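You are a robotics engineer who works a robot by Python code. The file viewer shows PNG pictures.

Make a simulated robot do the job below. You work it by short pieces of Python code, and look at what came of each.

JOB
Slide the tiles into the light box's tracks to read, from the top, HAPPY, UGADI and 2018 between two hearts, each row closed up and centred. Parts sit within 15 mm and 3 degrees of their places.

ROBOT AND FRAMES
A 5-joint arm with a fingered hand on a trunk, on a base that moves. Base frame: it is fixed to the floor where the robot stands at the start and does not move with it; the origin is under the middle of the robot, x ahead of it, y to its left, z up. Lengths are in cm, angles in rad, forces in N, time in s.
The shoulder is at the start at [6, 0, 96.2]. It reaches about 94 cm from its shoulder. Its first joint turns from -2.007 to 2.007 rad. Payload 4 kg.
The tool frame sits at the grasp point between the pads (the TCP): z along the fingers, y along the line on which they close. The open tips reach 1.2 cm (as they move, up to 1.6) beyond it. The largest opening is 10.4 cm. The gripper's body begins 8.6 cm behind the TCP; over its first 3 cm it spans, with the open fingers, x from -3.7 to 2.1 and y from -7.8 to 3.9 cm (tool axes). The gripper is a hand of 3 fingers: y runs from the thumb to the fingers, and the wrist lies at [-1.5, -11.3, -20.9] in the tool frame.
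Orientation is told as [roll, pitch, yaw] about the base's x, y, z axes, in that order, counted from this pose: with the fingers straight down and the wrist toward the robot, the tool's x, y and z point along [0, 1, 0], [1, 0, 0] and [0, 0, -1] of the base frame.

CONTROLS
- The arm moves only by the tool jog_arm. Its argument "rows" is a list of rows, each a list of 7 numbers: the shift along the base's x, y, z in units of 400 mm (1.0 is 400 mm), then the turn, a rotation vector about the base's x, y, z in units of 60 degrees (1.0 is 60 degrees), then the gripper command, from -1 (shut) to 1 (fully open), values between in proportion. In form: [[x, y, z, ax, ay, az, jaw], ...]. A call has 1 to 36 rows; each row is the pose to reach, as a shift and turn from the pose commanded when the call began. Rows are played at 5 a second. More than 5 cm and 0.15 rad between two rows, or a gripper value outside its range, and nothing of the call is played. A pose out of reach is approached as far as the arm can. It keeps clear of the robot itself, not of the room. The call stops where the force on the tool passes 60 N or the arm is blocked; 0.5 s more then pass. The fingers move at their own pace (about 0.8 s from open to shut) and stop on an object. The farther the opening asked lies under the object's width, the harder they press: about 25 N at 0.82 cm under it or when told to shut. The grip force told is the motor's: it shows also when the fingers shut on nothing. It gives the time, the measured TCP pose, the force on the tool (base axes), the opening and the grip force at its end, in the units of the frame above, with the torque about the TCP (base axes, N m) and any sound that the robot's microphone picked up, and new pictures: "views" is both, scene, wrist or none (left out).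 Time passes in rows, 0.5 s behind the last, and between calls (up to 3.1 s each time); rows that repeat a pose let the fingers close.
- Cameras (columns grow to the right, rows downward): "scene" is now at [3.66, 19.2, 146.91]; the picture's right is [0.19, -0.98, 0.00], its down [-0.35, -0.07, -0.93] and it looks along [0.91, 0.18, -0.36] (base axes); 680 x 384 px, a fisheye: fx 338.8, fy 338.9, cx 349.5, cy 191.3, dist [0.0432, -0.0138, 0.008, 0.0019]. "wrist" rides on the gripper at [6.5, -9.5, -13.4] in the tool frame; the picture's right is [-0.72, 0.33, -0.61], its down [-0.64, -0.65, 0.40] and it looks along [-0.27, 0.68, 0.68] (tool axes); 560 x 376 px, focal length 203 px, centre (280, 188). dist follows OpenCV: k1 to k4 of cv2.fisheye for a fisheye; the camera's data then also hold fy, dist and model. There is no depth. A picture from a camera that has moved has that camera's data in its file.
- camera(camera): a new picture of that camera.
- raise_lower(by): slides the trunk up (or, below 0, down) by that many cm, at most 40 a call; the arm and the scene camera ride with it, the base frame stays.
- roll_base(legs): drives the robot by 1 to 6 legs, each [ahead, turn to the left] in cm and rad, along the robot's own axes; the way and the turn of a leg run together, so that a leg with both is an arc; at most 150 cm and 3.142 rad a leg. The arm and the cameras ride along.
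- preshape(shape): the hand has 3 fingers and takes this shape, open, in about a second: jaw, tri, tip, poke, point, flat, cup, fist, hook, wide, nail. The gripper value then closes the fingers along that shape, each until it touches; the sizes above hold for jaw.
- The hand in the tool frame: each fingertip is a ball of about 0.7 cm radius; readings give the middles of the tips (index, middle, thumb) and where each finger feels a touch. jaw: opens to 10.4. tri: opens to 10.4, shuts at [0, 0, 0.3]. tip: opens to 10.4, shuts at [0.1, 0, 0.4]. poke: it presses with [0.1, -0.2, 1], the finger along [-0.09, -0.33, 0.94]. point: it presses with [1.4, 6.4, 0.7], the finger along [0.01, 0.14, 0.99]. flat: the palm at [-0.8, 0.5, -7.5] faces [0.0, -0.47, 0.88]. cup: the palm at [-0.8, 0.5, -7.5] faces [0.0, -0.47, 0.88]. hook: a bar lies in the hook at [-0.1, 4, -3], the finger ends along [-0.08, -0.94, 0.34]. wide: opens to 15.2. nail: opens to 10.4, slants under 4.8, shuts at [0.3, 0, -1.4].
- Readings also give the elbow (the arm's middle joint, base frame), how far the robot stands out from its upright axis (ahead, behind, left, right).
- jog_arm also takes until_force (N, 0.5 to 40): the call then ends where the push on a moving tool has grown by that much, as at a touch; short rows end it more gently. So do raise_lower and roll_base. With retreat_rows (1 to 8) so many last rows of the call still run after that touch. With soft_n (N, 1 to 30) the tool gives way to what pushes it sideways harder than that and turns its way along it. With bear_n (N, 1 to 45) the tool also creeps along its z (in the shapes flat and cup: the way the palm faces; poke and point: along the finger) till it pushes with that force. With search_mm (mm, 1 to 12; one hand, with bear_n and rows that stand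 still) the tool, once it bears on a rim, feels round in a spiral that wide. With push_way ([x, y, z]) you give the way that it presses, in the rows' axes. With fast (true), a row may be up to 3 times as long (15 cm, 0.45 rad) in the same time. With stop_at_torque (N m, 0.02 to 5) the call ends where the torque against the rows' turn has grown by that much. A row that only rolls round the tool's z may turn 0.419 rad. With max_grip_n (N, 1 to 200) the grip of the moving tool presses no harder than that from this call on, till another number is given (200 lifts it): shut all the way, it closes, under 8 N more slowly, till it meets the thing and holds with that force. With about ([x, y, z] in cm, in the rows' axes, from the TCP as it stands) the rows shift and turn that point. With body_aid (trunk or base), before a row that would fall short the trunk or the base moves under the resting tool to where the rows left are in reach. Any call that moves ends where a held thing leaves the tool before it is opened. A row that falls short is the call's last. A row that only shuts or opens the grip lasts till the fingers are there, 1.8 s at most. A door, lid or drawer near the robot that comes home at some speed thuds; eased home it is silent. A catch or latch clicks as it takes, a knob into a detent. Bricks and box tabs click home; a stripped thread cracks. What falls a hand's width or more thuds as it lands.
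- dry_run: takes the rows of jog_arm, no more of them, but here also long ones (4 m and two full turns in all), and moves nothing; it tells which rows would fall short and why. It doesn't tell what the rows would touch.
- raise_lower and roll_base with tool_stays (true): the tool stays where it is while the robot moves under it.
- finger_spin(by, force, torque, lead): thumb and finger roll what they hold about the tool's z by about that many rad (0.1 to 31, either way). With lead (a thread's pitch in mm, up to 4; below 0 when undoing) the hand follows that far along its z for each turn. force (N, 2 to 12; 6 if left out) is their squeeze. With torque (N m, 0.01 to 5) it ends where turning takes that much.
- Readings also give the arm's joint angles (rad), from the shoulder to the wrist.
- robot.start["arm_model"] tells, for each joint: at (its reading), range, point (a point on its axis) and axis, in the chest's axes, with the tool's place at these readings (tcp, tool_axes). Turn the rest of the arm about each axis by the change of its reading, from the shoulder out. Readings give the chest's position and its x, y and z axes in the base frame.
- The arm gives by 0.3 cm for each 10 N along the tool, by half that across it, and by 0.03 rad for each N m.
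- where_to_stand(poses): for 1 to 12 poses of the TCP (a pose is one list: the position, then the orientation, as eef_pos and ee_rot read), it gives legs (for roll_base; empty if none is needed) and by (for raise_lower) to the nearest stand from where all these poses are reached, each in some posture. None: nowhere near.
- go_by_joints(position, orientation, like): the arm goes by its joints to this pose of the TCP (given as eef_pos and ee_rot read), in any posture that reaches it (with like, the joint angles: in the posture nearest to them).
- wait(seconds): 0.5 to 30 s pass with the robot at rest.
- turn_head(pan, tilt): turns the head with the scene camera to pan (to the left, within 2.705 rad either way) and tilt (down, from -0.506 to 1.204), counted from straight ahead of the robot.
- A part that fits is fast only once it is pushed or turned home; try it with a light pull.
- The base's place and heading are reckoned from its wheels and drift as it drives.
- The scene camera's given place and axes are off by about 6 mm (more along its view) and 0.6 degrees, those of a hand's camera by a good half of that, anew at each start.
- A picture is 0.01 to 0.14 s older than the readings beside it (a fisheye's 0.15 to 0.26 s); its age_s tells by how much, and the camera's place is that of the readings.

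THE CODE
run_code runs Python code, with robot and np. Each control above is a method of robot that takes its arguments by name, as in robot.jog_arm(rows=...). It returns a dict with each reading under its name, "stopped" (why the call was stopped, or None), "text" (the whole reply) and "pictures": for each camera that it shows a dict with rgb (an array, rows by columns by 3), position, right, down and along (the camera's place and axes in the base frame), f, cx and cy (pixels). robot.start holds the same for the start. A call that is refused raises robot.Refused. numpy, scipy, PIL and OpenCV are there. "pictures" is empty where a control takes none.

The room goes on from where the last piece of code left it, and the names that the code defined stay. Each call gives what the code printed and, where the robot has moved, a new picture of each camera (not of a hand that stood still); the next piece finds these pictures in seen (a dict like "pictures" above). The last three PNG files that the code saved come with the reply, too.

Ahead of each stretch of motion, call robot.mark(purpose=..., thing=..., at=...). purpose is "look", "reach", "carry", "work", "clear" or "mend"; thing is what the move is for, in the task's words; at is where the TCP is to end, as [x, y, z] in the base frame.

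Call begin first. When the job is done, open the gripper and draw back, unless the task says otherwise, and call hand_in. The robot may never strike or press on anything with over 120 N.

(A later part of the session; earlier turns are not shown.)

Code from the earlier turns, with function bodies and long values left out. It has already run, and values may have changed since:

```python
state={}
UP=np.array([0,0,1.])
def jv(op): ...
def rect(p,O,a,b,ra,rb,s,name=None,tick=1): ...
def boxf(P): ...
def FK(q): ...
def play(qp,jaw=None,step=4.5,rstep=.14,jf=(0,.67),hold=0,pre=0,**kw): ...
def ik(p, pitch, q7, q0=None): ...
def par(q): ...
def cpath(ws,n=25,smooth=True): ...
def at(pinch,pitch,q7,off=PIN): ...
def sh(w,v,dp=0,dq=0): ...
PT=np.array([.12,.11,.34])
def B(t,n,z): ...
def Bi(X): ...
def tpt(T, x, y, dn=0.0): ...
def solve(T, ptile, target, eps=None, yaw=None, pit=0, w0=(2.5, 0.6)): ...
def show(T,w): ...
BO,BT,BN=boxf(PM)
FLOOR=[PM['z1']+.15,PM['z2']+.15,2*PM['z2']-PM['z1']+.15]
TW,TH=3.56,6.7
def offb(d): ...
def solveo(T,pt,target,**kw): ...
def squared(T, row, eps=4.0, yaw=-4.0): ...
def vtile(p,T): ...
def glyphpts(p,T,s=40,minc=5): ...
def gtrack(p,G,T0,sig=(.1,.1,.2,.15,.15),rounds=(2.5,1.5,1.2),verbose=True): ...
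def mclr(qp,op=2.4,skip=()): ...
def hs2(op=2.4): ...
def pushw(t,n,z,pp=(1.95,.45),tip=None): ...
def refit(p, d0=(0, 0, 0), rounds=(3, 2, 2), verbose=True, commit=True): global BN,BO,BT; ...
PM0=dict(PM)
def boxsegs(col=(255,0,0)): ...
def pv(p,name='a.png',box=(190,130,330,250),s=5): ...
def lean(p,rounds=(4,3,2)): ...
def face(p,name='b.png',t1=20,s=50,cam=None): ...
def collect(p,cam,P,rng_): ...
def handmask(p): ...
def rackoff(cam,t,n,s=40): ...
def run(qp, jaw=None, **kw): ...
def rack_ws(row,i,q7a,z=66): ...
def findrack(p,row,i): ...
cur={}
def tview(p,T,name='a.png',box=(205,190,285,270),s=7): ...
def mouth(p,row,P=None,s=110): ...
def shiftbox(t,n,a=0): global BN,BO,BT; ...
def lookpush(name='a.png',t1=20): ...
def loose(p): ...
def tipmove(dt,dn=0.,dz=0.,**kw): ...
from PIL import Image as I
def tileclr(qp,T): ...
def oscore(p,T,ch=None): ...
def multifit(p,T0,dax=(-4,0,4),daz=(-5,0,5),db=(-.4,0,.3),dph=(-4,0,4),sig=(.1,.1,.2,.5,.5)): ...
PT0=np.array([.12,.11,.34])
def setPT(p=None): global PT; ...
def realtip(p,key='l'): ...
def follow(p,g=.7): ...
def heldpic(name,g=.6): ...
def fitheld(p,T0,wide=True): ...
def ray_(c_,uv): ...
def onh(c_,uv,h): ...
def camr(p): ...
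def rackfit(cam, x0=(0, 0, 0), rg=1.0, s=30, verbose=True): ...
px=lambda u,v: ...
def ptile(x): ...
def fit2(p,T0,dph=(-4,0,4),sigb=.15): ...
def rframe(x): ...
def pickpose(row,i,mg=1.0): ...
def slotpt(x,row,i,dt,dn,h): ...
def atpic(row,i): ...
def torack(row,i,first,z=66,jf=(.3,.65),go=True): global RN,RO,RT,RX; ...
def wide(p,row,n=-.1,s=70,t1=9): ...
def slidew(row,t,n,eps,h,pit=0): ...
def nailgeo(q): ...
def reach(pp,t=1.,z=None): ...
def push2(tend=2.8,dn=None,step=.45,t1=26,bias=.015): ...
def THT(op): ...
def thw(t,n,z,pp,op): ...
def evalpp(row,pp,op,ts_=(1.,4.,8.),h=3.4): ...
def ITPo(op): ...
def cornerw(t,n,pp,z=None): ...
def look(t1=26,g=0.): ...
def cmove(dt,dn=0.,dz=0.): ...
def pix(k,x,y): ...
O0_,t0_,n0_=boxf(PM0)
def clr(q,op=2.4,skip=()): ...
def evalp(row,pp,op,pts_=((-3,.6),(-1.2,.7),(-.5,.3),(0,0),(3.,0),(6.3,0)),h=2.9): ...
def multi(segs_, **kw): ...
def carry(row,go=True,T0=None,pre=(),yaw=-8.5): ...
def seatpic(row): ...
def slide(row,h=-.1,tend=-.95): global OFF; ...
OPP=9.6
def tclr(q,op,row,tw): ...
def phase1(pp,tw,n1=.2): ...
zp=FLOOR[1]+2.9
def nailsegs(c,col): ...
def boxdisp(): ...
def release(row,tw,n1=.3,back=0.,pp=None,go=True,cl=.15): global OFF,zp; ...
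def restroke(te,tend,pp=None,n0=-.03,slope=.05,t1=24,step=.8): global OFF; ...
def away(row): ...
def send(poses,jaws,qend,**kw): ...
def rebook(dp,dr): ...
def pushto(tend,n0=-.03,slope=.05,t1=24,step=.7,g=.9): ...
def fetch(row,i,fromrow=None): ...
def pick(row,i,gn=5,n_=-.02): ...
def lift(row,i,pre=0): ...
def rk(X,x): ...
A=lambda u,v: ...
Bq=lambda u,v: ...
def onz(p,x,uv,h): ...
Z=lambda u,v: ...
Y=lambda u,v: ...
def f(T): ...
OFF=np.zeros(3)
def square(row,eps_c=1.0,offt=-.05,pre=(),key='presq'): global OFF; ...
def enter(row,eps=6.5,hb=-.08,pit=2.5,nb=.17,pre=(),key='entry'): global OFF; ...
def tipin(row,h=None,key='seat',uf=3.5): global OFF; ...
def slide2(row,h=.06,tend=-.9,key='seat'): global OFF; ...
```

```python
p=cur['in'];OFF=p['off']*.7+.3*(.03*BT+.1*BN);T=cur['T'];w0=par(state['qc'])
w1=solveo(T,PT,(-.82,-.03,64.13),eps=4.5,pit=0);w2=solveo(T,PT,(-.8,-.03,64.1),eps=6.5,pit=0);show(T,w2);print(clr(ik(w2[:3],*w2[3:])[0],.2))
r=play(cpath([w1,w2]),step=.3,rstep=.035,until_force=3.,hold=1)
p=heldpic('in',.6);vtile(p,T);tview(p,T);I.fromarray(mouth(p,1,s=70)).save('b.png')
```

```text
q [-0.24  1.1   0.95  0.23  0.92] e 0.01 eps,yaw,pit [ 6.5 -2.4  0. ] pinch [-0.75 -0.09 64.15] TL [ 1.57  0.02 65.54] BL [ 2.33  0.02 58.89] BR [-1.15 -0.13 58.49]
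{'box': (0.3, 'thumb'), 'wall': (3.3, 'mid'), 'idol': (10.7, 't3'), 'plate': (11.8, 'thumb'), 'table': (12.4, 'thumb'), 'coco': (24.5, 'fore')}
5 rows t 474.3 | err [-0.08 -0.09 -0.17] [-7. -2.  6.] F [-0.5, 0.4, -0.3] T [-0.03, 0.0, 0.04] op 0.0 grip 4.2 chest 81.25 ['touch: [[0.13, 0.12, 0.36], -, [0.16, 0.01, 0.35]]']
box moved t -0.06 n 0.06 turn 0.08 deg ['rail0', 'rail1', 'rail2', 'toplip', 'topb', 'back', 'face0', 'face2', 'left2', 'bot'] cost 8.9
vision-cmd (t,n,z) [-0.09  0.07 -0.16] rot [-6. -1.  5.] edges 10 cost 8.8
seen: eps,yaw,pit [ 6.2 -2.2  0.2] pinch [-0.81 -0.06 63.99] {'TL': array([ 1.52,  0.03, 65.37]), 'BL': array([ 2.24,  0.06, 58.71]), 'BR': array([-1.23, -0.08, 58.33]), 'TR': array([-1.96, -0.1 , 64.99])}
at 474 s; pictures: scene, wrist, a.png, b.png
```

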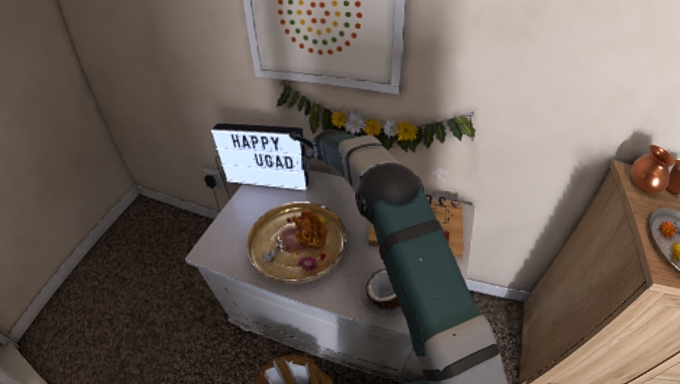

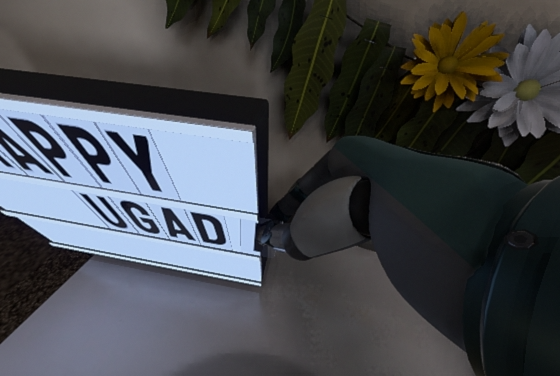

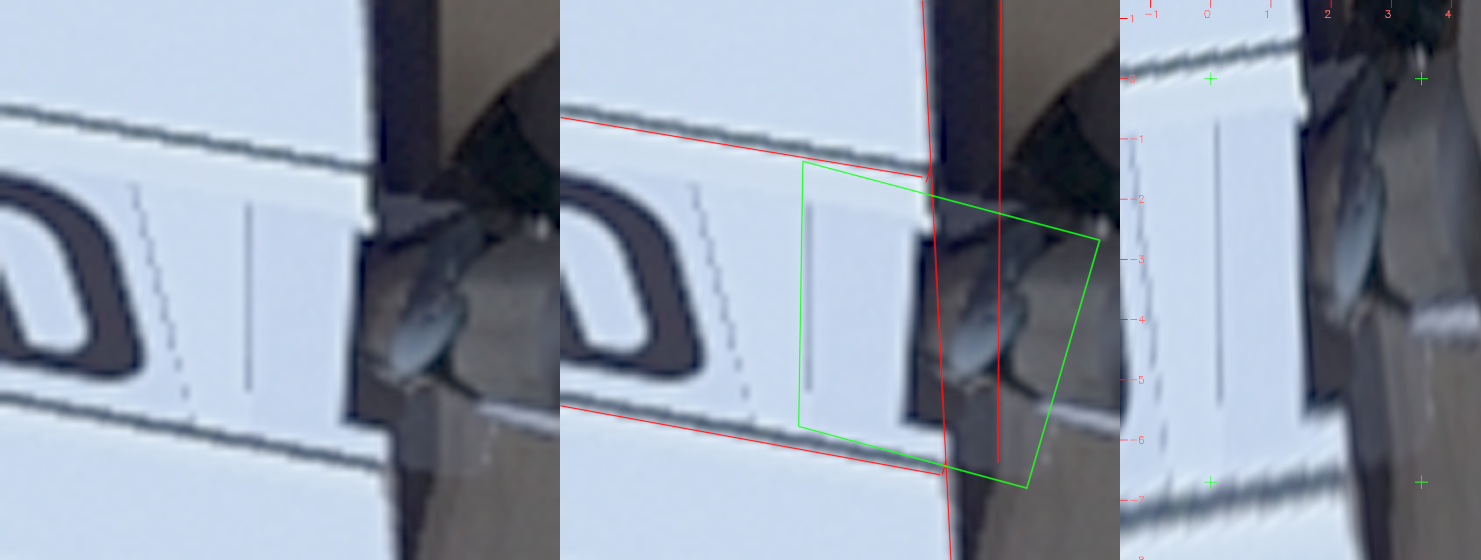

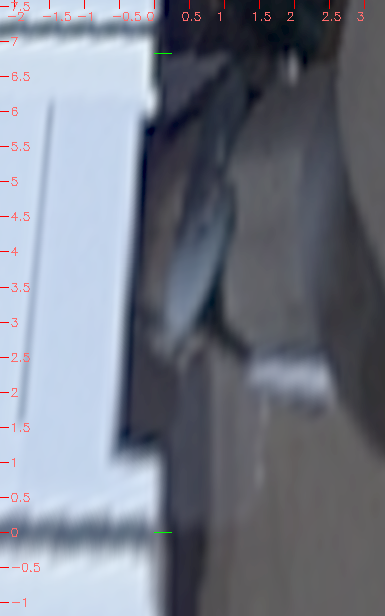

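```python
release(1,-1.8,cl=.08)
```

```text
30 {'box': (1.4, 'i2'), 'wall': (1.8, 'i2'), 'idol': (2.3, 'cam'), 'plate': (4.6, 'thumb'), 'table': (7.2, 'thumb'), 'coco': (19.6, 'wr')} (0.76, 'i1') reach [0.07 0.93] 0.73 ramp 46
30 rows t 481.6 | err [ 0.04 -0.07 -0.18] [-7.  2.  3.] F [0.1, 0.1, 0.9] T [-0.02, 0.0, 0.0] op 9.26 grip 0.0 chest 81.25 []
box moved t 0.15 n 0.11 turn 0.16 deg ['rail0', 'rail1', 'rail2', 'back', 'left1', 'face2', 'left2', 'bot'] cost 15.0
vision-cmd (t,n,z) [-0.03  0.03 -0.1 ] rot [-6.  1.  4.] edges 8 cost 15.1
nail corner [-0.6  -0.25 61.16] by reading [-0.6  -0.24 61.22] tips [0.   5.49 0.33]
box from start: end t 2.41 n 0.82, middle t 2.43 n 0.63, turn 0.7
at 482 s; pictures: scene, wrist, a.png
```

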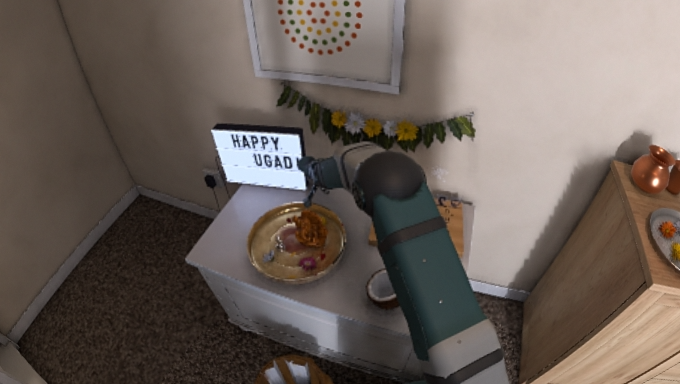

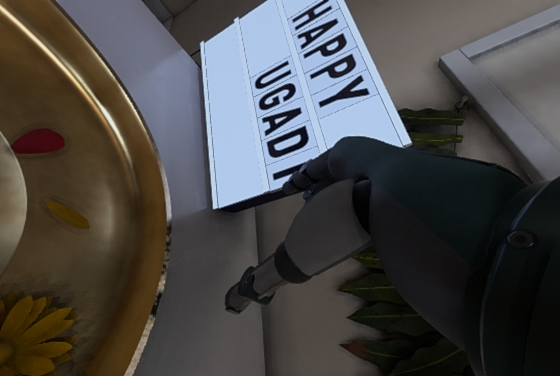

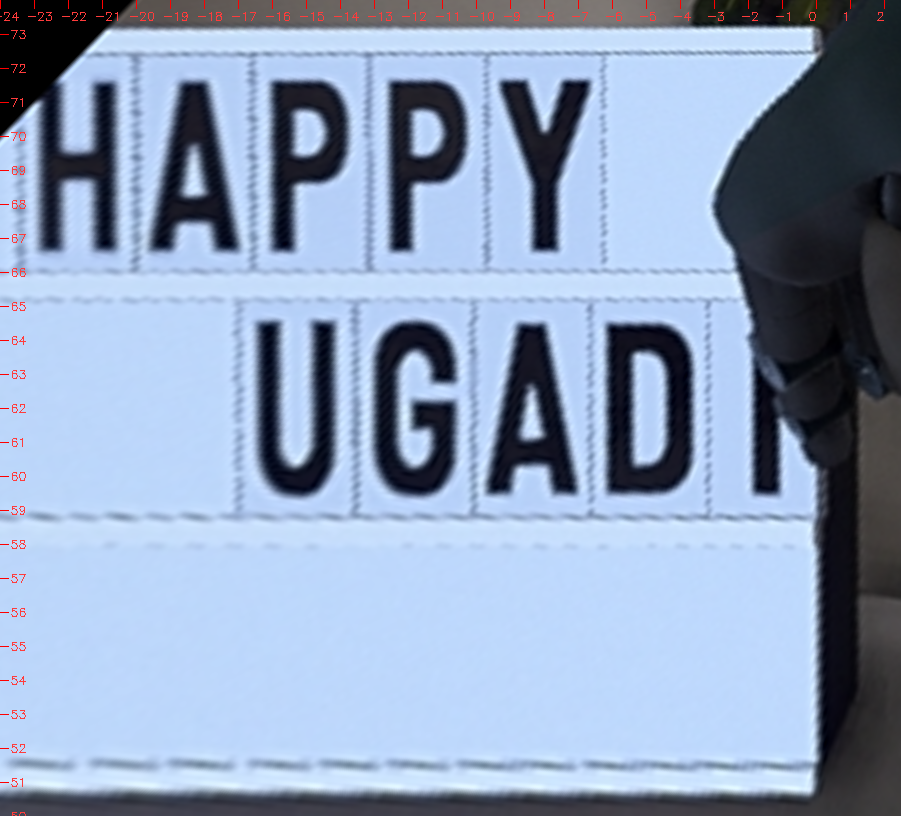

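```python
qp=cpath([cmove(6.7,.45)]);c_=mclr(qp,OPP,skip=('i1',));print(c_);assert min(v[0] for v in c_.values())>.5
robot.mark(purpose='work',thing='push UGADI to the middle of its track',at=[float(x) for x in cmove(6.7,.45)[:3]])
pushto(6.12,slope=.045,step=.8,t1=28)
```

```text
{'box': (1.4, 'i2'), 'wall': (10.4, 'i1'), 'idol': (2.3, 'cam'), 'plate': (4.1, 'thumb'), 'table': (6.9, 'thumb'), 'coco': (20.2, 'wr')}
11 rows t 484.0 | err [-0.04 -0.12 -0.15] [-8.  3.  0.] F [0.7, 0.6, -1.1] T [-0.01, 0.01, 0.01] op 9.57 grip 0.1 chest 81.25 []
box moved t -0.19 n 0.96 turn 2.45 deg ['rail0', 'rail1', 'rail2', 'back', 'left0', 'left1', 'face2', 'left2', 'bot'] cost 18.7
vision-cmd (t,n,z) [-0.1 -0.  -0.1] rot [-5.  3.  1.] edges 8 cost 18.0
nail corner [ 6.16 -0.49 61.18] by reading [ 6.17 -0.5  61.15] tips [0.04 5.47 0.4 ]
box from start: end t 2.24 n 1.69, middle t 2.32 n 0.92, turn 2.9
at 484 s; pictures: scene, wrist, a.png
```

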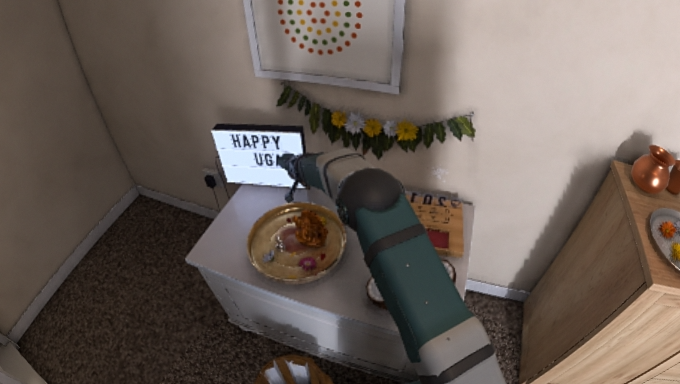

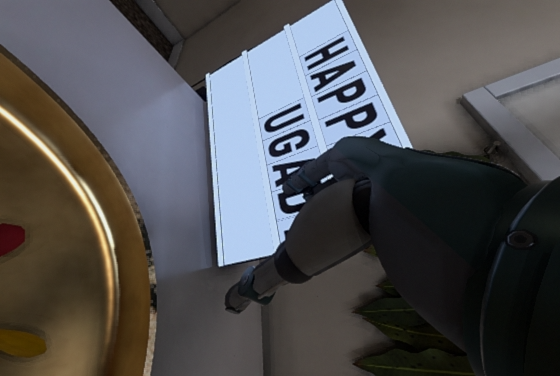

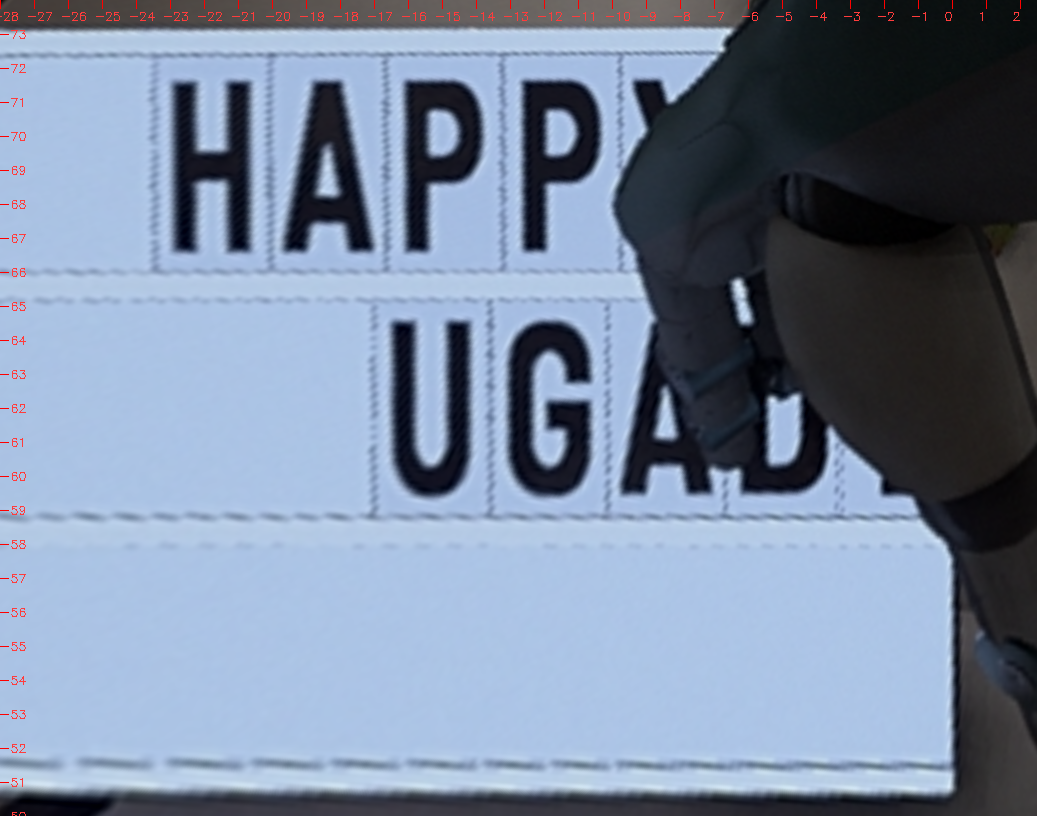

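```python
follow(cur['push'],1.)
robot.mark(purpose='mend',thing='draw tile I back off the D',at=[float(x) for x in cmove(-3.3,.3)[:3]])
OFF=.0*BT+.05*BN-.1*UP;pp=tuple(par(state['qc'])[3:])
r=play(cpath([cornerw(4.3,-.42,pp,zp-.25)]),step=.7);look(t1=28,g=.7)
p=cur['push'];rect(p['lcam'],B(0,-.12,0),-BT,UP,(-9,1.5),(57.5,66.5),90,'b.png',.5)
```

```text
box moved t -0.01 n 0.15 turn 0.33 deg ['rail0', 'rail1', 'rail2', 'left0', 'left1', 'face2', 'left2', 'bot'] cost 16.2
4 rows t 485.3 | err [-0.19 -0.05 -0.03] [-8.  0.  6.] F [-0.2, 0.2, -0.2] T [0.01, 0.0, -0.01] op 9.57 grip 0.0 chest 81.25 []
box moved t 0.05 n -0.07 turn -0.05 deg ['rail0', 'rail1', 'rail2', 'back', 'left1', 'face2', 'left2', 'bot'] cost 15.9
vision-cmd (t,n,z) [-0.02 -0.03 -0.04] rot [-8. -1.  6.] edges 8 cost 16.0
nail corner [ 4.28 -0.48 61.29] by reading [ 4.29 -0.48 61.26] tips [0.04 5.47 0.4 ]
at 485 s; pictures: scene, wrist, a.png, b.png
```

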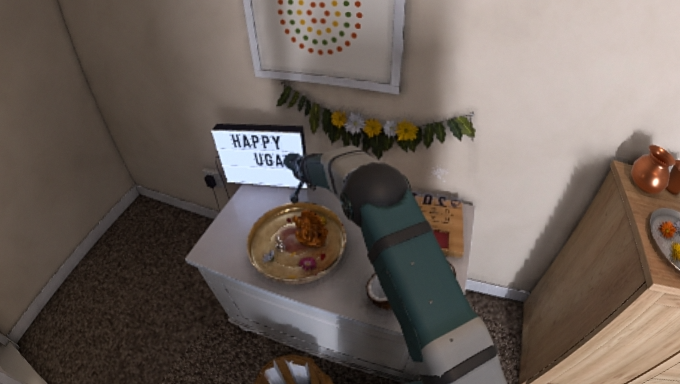

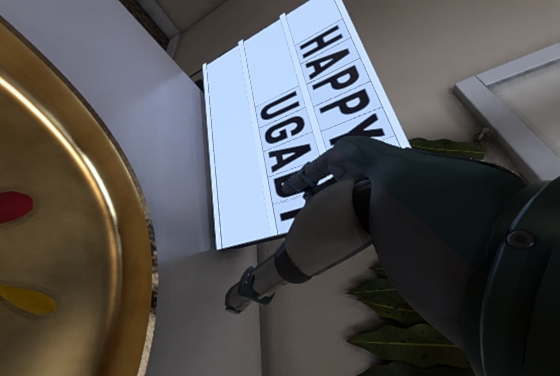

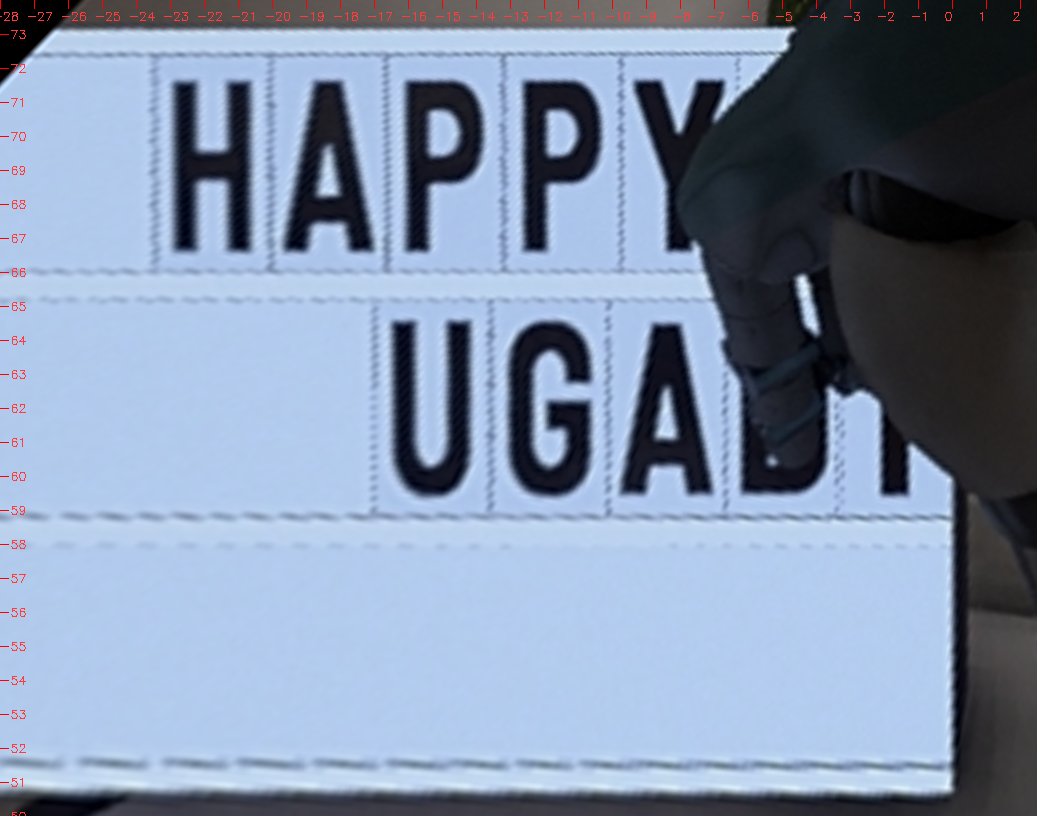

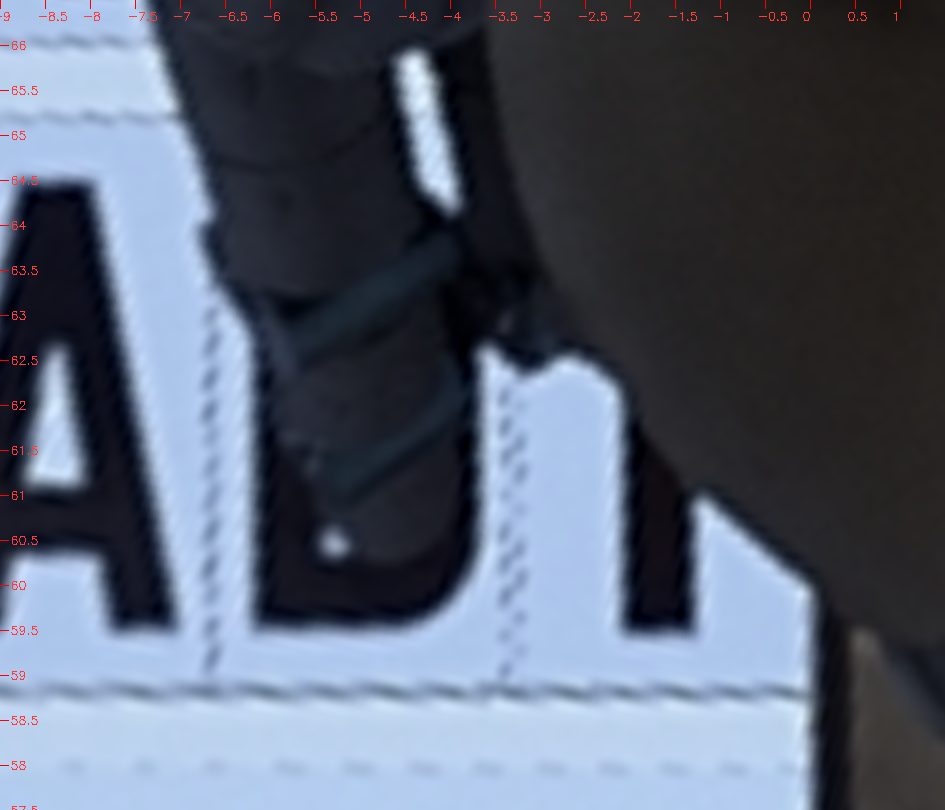

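```python
t,n,z=cur['nc']
r=play(cpath([cmove(4.1-t,-.25-n),cmove(3.55-t,-.2-n),cmove(2.75-t,-.07-n)]),step=.3);look(t1=28,g=.9);boxdisp()
p=cur['push'];rect(p['lcam'],B(0,-.12,0),-BT,UP,(-9,1.5),(57.5,66.5),90,'b.png',.5);pass
```

```text
7 rows t 486.8 | err [-0.06  0.02 -0.07] [-14.  -1.   8.] F [0.4, -1.1, 0.3] T [0.01, -0.02, -0.02] op 9.57 grip 0.1 chest 81.25 []
box moved t 0.00 n -0.04 turn -0.01 deg ['rail0', 'rail1', 'rail2', 'back', 'left1', 'face2', 'left2', 'bot'] cost 17.5
vision-cmd (t,n,z) [ 0.06 -0.03 -0.07] rot [-13.   0.   8.] edges 8 cost 17.5
nail corner [ 2.85 -0.04 61.24] by reading [ 2.71 -0.09 61.24] tips [-0.04  5.34  0.37]
box from start: end t 2.27 n 1.75, middle t 2.36 n 0.91, turn 3.2
at 487 s; pictures: scene, wrist, a.png, b.png
```

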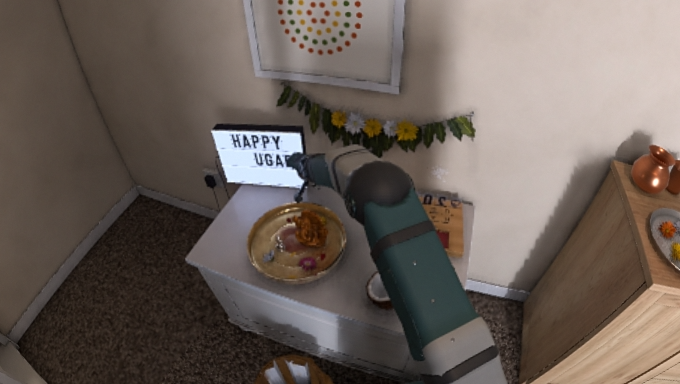

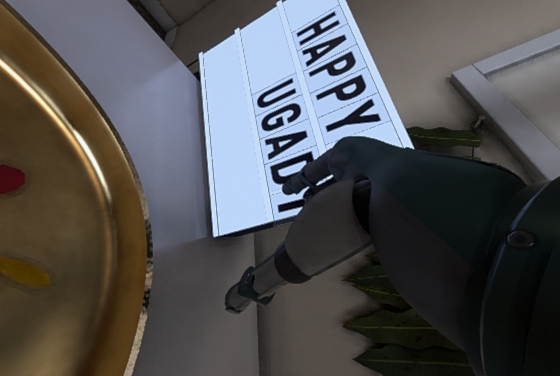

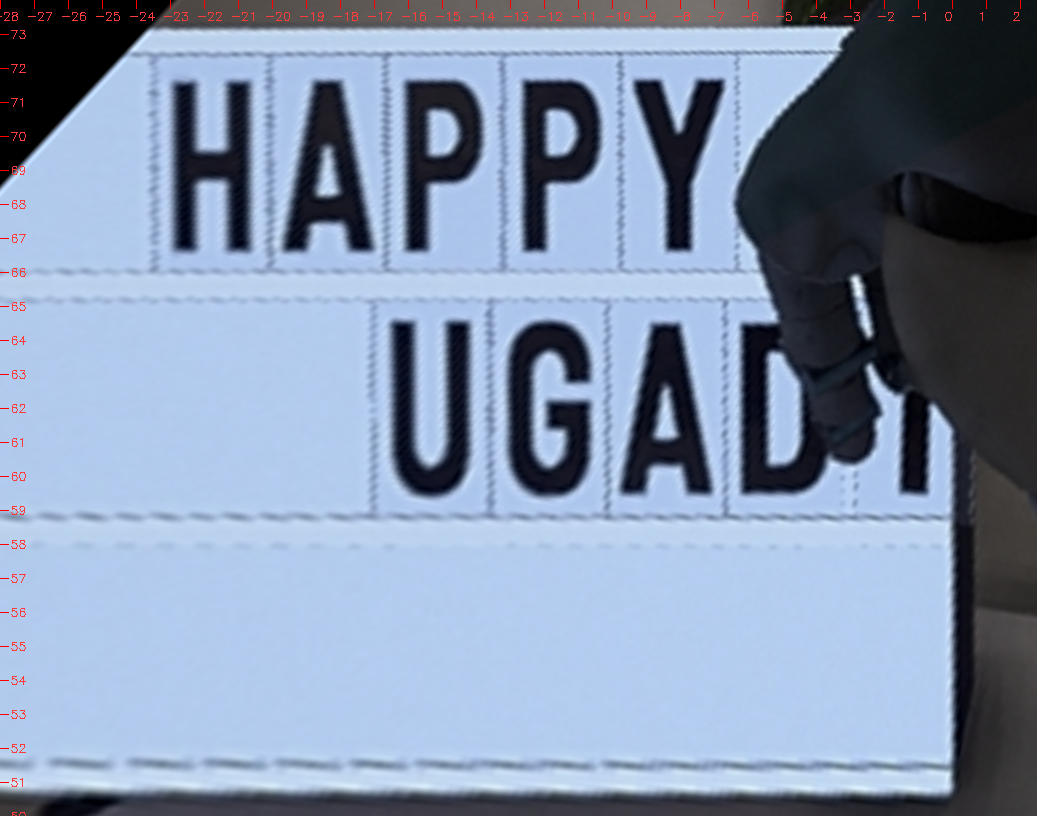

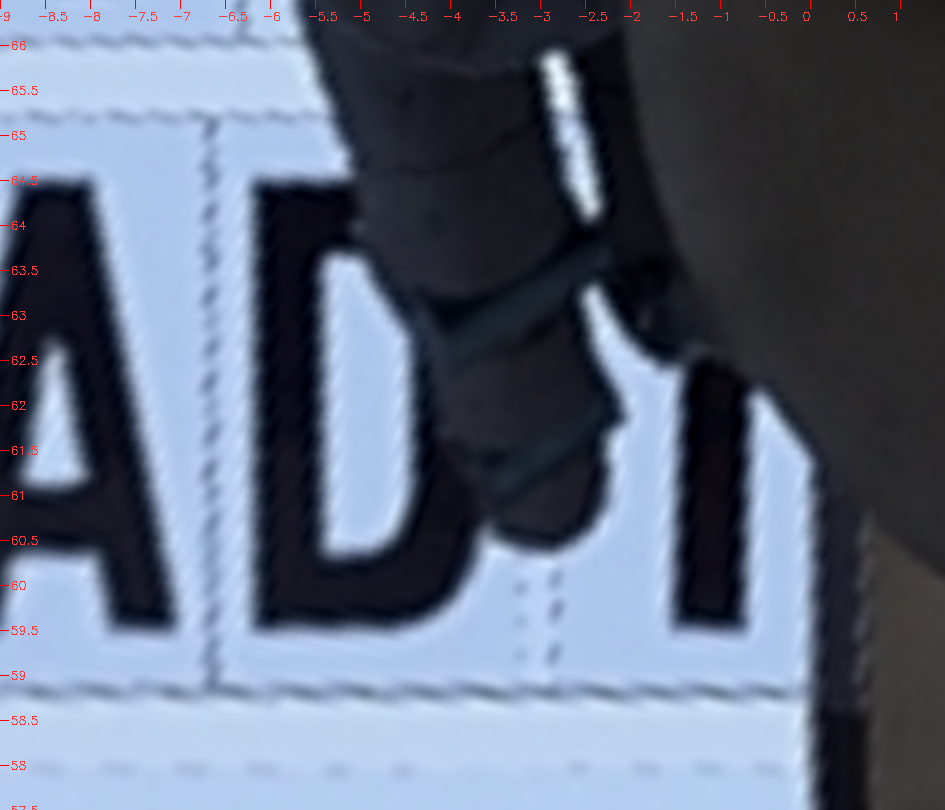

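```python
def flushsegs(tw,pp,n1=.3,cl=.08):
    g=nailgeo(ik(pushw(-.8,-.4,zp,pp)[:3],*pp)[0]);dp=g[0];ex=g[2]
    w2=[pushw(tw-.7,n1,zp,pp),pushw(-ex-cl,-.02,zp,pp)]
    w3=[pushw(-ex-.4,-.18,zp,pp),pushw(-ex-.33,-dp[1]+.25,zp,pp),pushw(-dp[0]-.62,-dp[1]-.02,zp,pp)]
    return [dict(ws=w2,step=.4,hold=1),dict(ws=w3,step=.35)]
def repush(row,tw,cl=.05):
    global OFF
    OFF=.03*BN;pp=tuple(par(state['qc'])[3:])
    ws=[cmove(-.1,-.6),pushw(tw-.3,-1.6,zp,pp),pushw(tw-1.15,-1.1,zp,pp),pushw(tw-1.2,.3,zp,pp)]
    sg=[dict(ws=ws,step=.9)]+flushsegs(tw,pp,cl=cl)
    qs,n_=multi(sg,dry=True);c_=mclr(qs,OPP,skip=('i1',));print(n_,c_);assert min(v[0] for v in c_.values())>.2
    robot.mark(purpose='mend',thing='push the tile flush again',at=[float(x) for x in FK(qs[-1])[0]])
    r=multi(sg);look(t1=24,g=.8);boxdisp()
repush(1,-.7)
```

```text
20 {'box': (0.8, 'i2'), 'wall': (7.2, 'mid'), 'idol': (2.3, 'cam'), 'plate': (4.1, 'thumb'), 'table': (6.9, 'thumb'), 'coco': (20.0, 'wr')}
20 rows t 491.0 | err [-0.06 -0.15 -0.24] [-8.  1.  5.] F [0.1, -0.6, -0.7] T [-0.01, 0.01, 0.03] op 9.57 grip 0.1 chest 81.25 []
box moved t 0.02 n 0.11 turn -0.08 deg ['rail0', 'rail1', 'rail2', 'back', 'face2', 'left2', 'bot'] cost 15.4
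vision-cmd (t,n,z) [-0.13  0.01 -0.1 ] rot [-7.  1.  3.] edges 7 cost 15.4
nail corner [-0.73 -0.14 61.16] by reading [-0.87 -0.19 61.16] tips [-0.04  5.34  0.37]
box from start: end t 2.29 n 1.84, middle t 2.37 n 1.01, turn 3.2
at 491 s; pictures: scene, wrist, a.png
```

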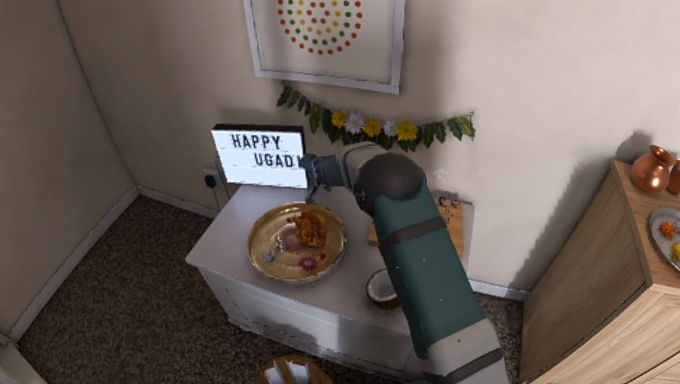

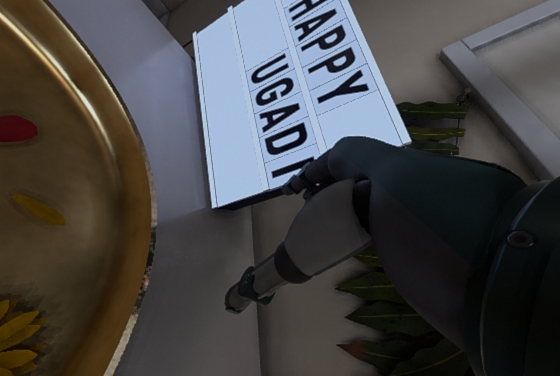

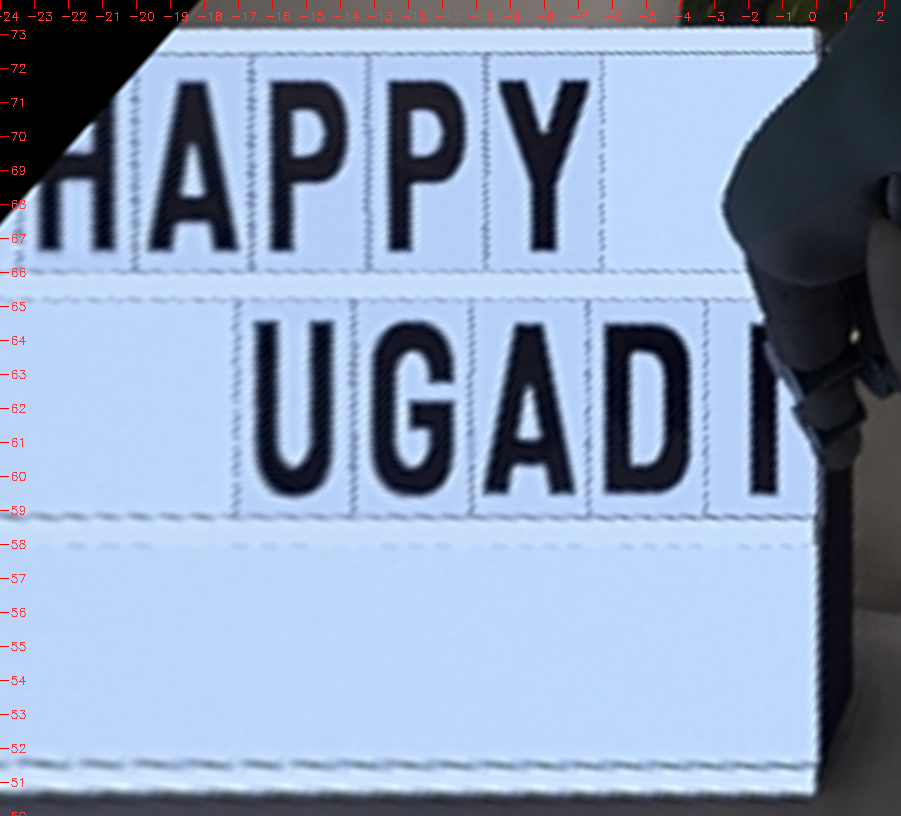

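```python
rebook(-.1*BT-.05*BN-.08*UP,[-1.5,0,1])
OFF=.03*BN;pp=(2.2,-.6)
g=nailgeo(ik(pushw(-.8,-.4,zp,pp)[:3],*pp)[0]);dp=g[0];ex=g[2];print(g[:3])
sg=[dict(ws=[pushw(-1.25,-.6,zp,((2.15+2.2)/2,-.52)),pushw(-1.2,.12,zp,pp)],step=.5,rstep=.07),dict(ws=[pushw(-ex-.02,-.02,zp,pp)],step=.3,hold=1),
    dict(ws=[pushw(-ex-.4,-.18,zp,pp),pushw(-ex-.33,-dp[1]+.25,zp,pp),pushw(-dp[0]-.5,-dp[1]-.04,zp,pp)],step=.35)]
qs,n_=multi(sg,dry=True);c_=mclr(qs,OPP,skip=('i1',));print(n_,c_);assert min(v[0] for v in c_.values())>.2
r=multi(sg);look(t1=24,g=.8);boxdisp()
```

```text
left [ 0.    0.01 -0.  ] [-0.33  0.03 -0.46]
(array([0.08, 0.93]), np.float64(49.895942843419796), np.float64(0.7543113763151906))
14 {'box': (0.9, 'i2'), 'wall': (8.2, 'i1'), 'idol': (2.2, 'cam'), 'plate': (4.5, 'thumb'), 'table': (6.8, 'thumb'), 'coco': (20.5, 'wr')}
14 rows t 494.3 | err [ 0.11  0.07 -0.12] [-5.  1.  3.] F [-0.5, 0.2, -0.1] T [-0.01, 0.02, 0.04] op 9.57 grip 0.1 chest 81.25 []
box moved t 0.02 n -0.02 turn 0.04 deg ['rail0', 'rail1', 'rail2', 'back', 'face2', 'left2', 'bot'] cost 15.6
vision-cmd (t,n,z) [ 0.12  0.08 -0.01] rot [-5.  0.  3.] edges 7 cost 15.4
nail corner [-0.37  0.02 61.27] by reading [-0.51 -0.02 61.28] tips [-0.04  5.34  0.37]
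box from start: end t 2.31 n 1.82, middle t 2.39 n 0.98, turn 3.2
at 494 s; pictures: scene, wrist, a.png
```

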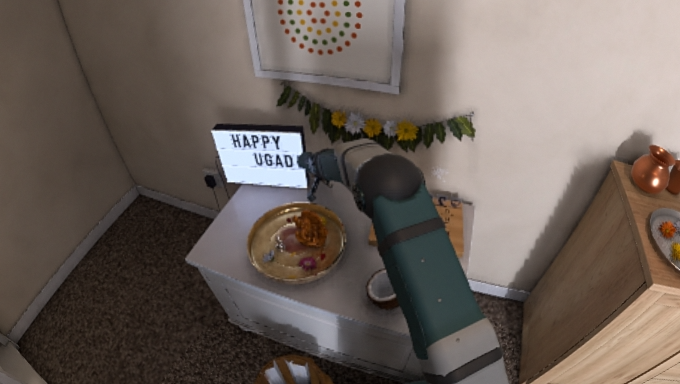

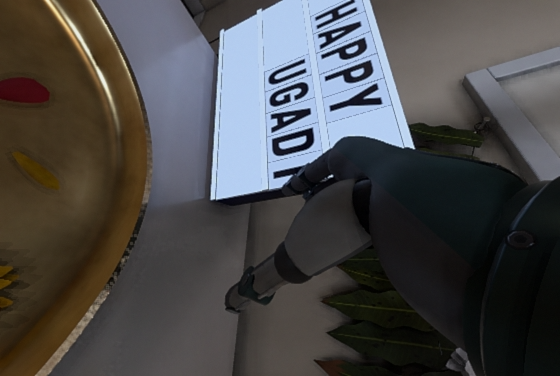

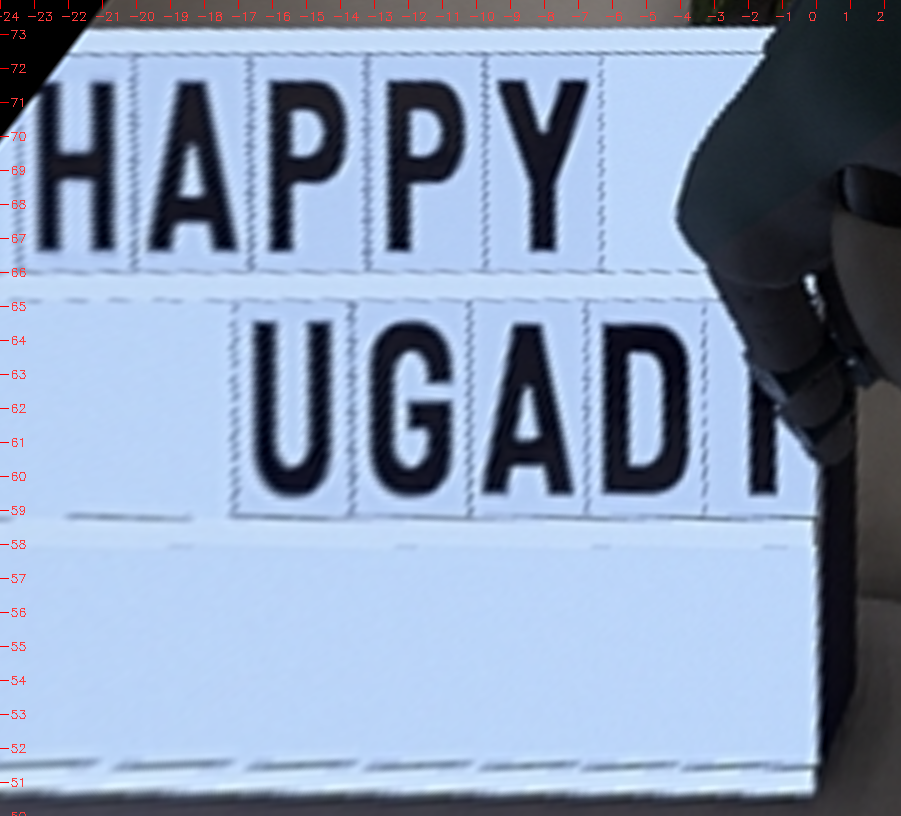

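```python
robot.mark(purpose='work',thing='push UGADI to the middle of its track',at=[float(x) for x in cmove(6.6,.3)[:3]])
r=play(cpath([cmove(.4,0.),cmove(1.7,.07)]),step=.45);look(t1=28,g=.9);boxdisp()
```

```text
5 rows t 495.8 | err [ 0.19 -0.   -0.12] [-5.  2.  5.] F [-1.6, 0.1, 0.4] T [-0.01, -0.04, 0.04] op 9.57 grip 0.0 chest 81.25 ['touch: [[-0.55, 5.99, 0.76], -, -]']
box moved t -0.01 n 0.12 turn 0.33 deg ['rail0', 'rail1', 'rail2', 'back', 'face1', 'left1', 'face2', 'left2', 'bot'] cost 15.7
vision-cmd (t,n,z) [ 0.15  0.11 -0.13] rot [-4.  2.  5.] edges 9 cost 15.7
nail corner [ 1.39  0.01 61.14] by reading [ 1.25 -0.02 61.15] tips [-0.04  5.34  0.37]
box from start: end t 2.30 n 1.93, middle t 2.39 n 1.01, turn 3.5
at 496 s; pictures: scene, wrist, a.png
```

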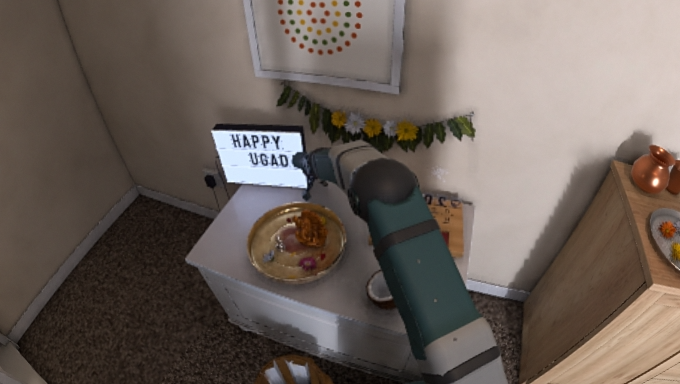

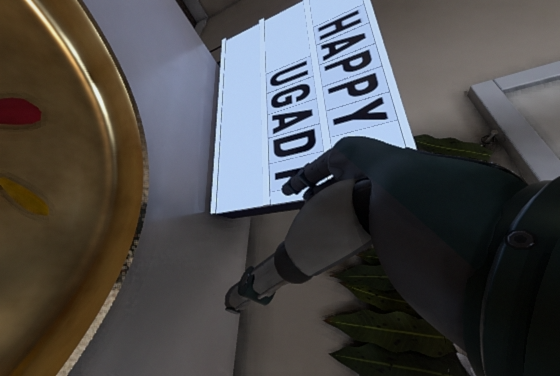

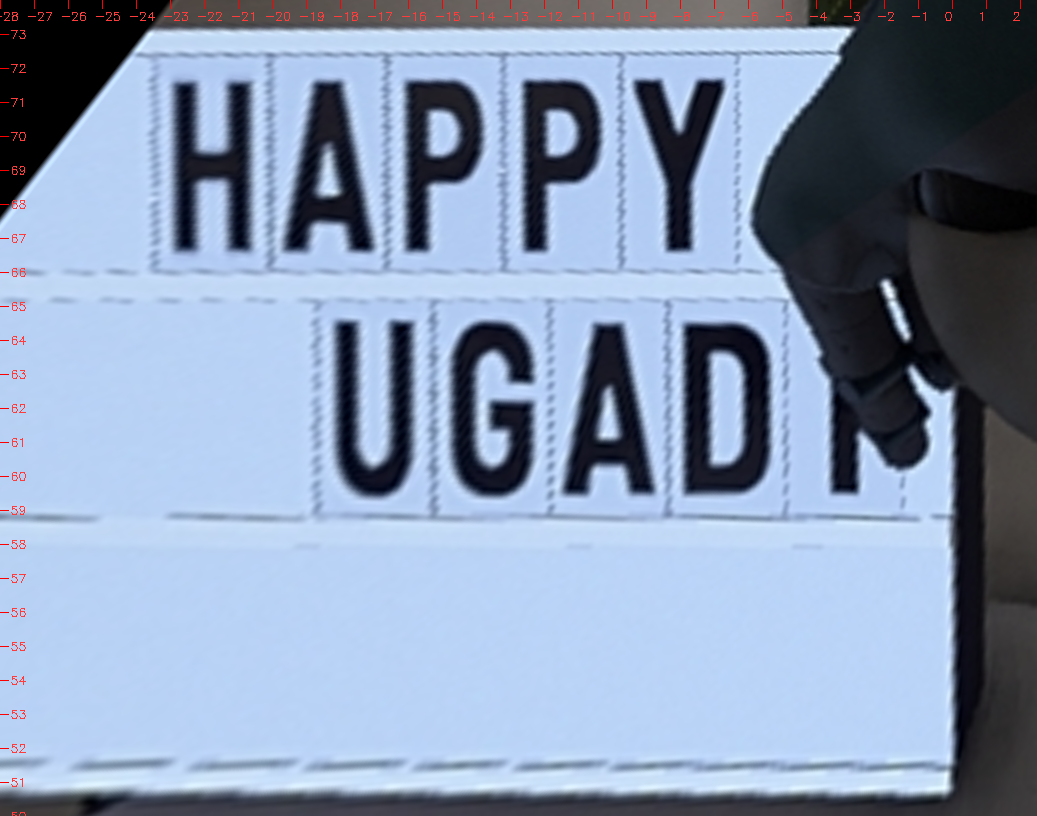

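```python
r=play(cpath([cmove(.5,.05),cmove(4.92,.26)]),step=.7);look(t1=28,g=.9);boxdisp()
```

```text
9 rows t 497.9 | err [ 0.07  0.12 -0.01] [-4.  3.  4.] F [-0.4, 0.2, 0.5] T [0.02, -0.01, 0.01] op 9.24 grip 0.0 chest 81.25 []
box moved t -0.11 n 0.37 turn 1.11 deg ['rail0', 'rail1', 'rail2', 'back', 'left0', 'left1', 'face2', 'left2', 'bot'] cost 17.9
vision-cmd (t,n,z) [ 0.12  0.08 -0.  ] rot [-3.  4.  4.] edges 8 cost 16.0
nail corner [ 6.39  0.   61.26] by reading [ 6.31 -0.04 61.36] tips [-0.04  5.4   0.28]
box from start: end t 2.22 n 2.26, middle t 2.32 n 1.08, turn 4.5
at 498 s; pictures: scene, wrist, a.png
```

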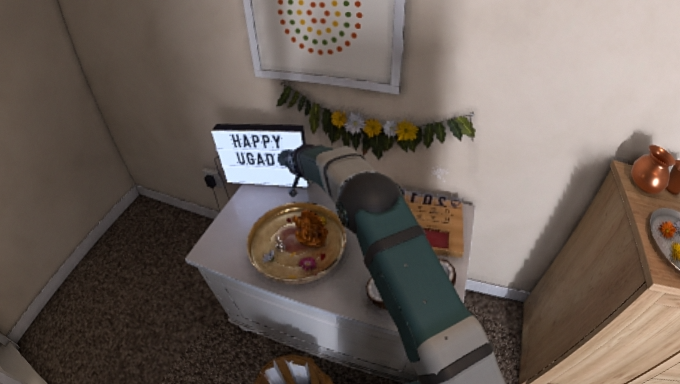

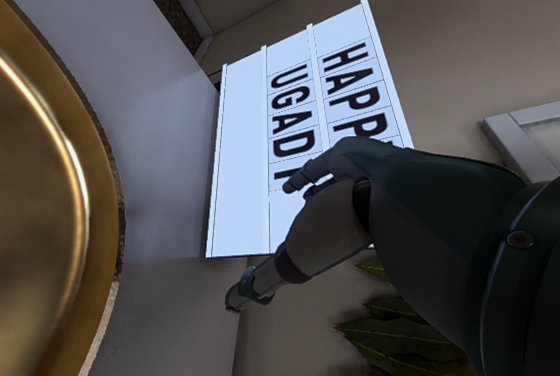

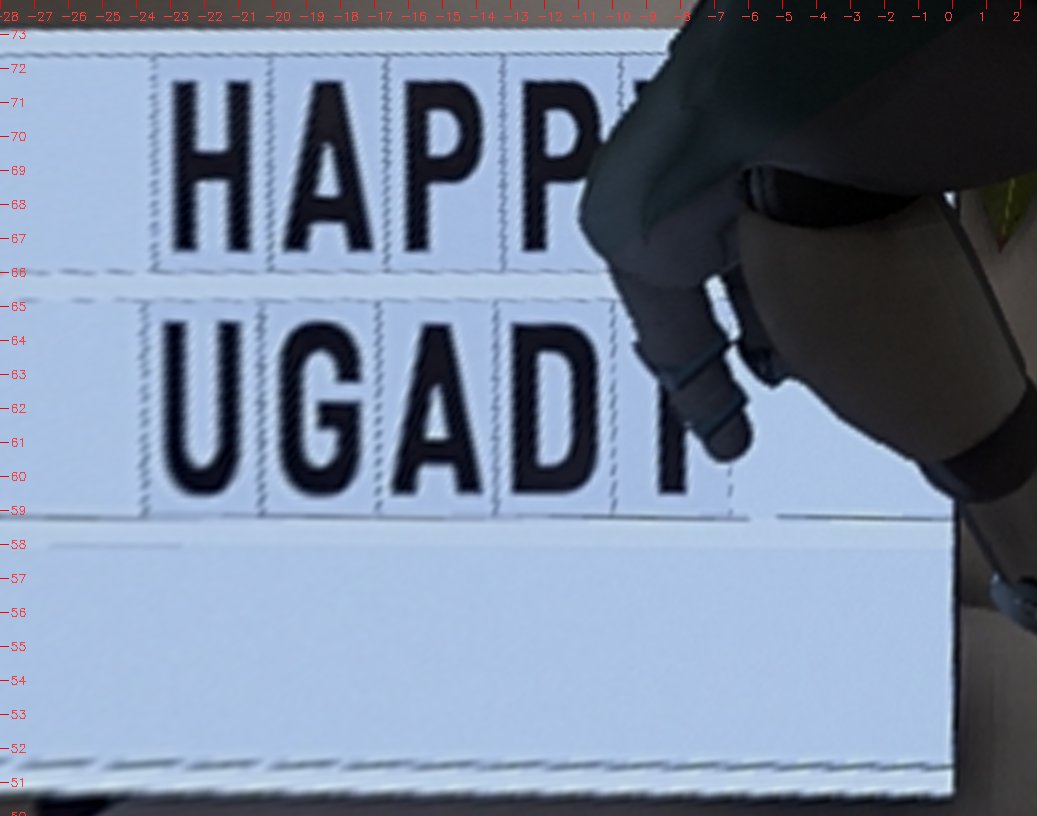

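```python
follow(cur['push'],1.);setPT()
Tb=np.array([0,0,.5,0,0.])
wd=solve(Tb,PT0,(1.0,1.9,62.3),yaw=0,pit=0);show(Tb,wd);print(wd,clr(ik(wd[:3],*wd[3:])[0],6.3))
wc=at(B(-2.0,1.9,62.8),wd[3],wd[4],PT0);w0=par(state['qc'])
wa=cmove(-.8,-1.3,.2);wb=np.r_[B(-6.0,-1.5,63.),(w0[3:]+wd[3:])/2];wb2=at(B(-3.6,1.6,63.),wd[3]*.9+w0[3]*.1,wd[4]*.85+w0[4]*.15,PT0)
sg=[dict(ws=[wa,wb,wb2,wc],step=2.5,jaw=jv(6.4),jf=(.2,.7)),dict(ws=[wd],step=1.)]
qs,n_=multi(sg,dry=True);print(n_)
for k in range(0,len(qs),8):
    op=9.6 if k<35 else 8 if k<60 else 6.4;c_=clr(qs[k],op);P_,R=FK(qs[k]);print(k,Bi(P_+R@ITPo(op)).round(1),c_['box'],c_['wall'],c_['idol'],c_['plate'])
# where the box should end, and row 2 poses there
O0,t0_,n0_=boxf(PM0);print(Bi(O0+0*t0_-.5*n0_))
```

```text
box moved t 0.01 n 0.08 turn 0.17 deg ['rail0', 'rail1', 'rail2', 'left0', 'left1', 'face2', 'left2', 'bot'] cost 15.4
q [-0.24  1.46  0.21  0.74  0.57] e 2.43 eps,yaw,pit [-7.6 -0.   0. ] pinch [-0.04 -0.3  62.29] TL [-0.04 -0.3  62.29] BL [-0.93 -0.3  55.65] BR [-4.4  -0.3  56.11]
[147.43  11.55  62.57   2.41   0.57] {'box': (-0.2, 'i1'), 'wall': (2.3, 'i2'), 'idol': (12.2, 't1'), 'plate': (9.3, 'thumb'), 'table': (10.6, 'thumb'), 'coco': (22.2, 'fore')}
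Traceback (most recent call last):
  File "code248", line 7, in <module>
    qs,n_=multi(sg,dry=True);print(n_)
          ~~~~~^^^^^^^^^^^^^
  File "code159", line 6, in multi
    qp=cpath(sg['ws'],sg.get('n',25)) if sg.get('ws') else [state['qc']]*2;state['qc']=qp[-1];allq+=qp
       ~~~~~^^^^^^^^^^^^^^^^^^^^^^^^^
  File "code34", line 50, in cpath
    assert e<0.08,('unreachable',e)
           ^^^^^^
AssertionError: ('unreachable', np.float64(1.083839832940981))
at 498 s; pictures: none, as the robot has not moved
```

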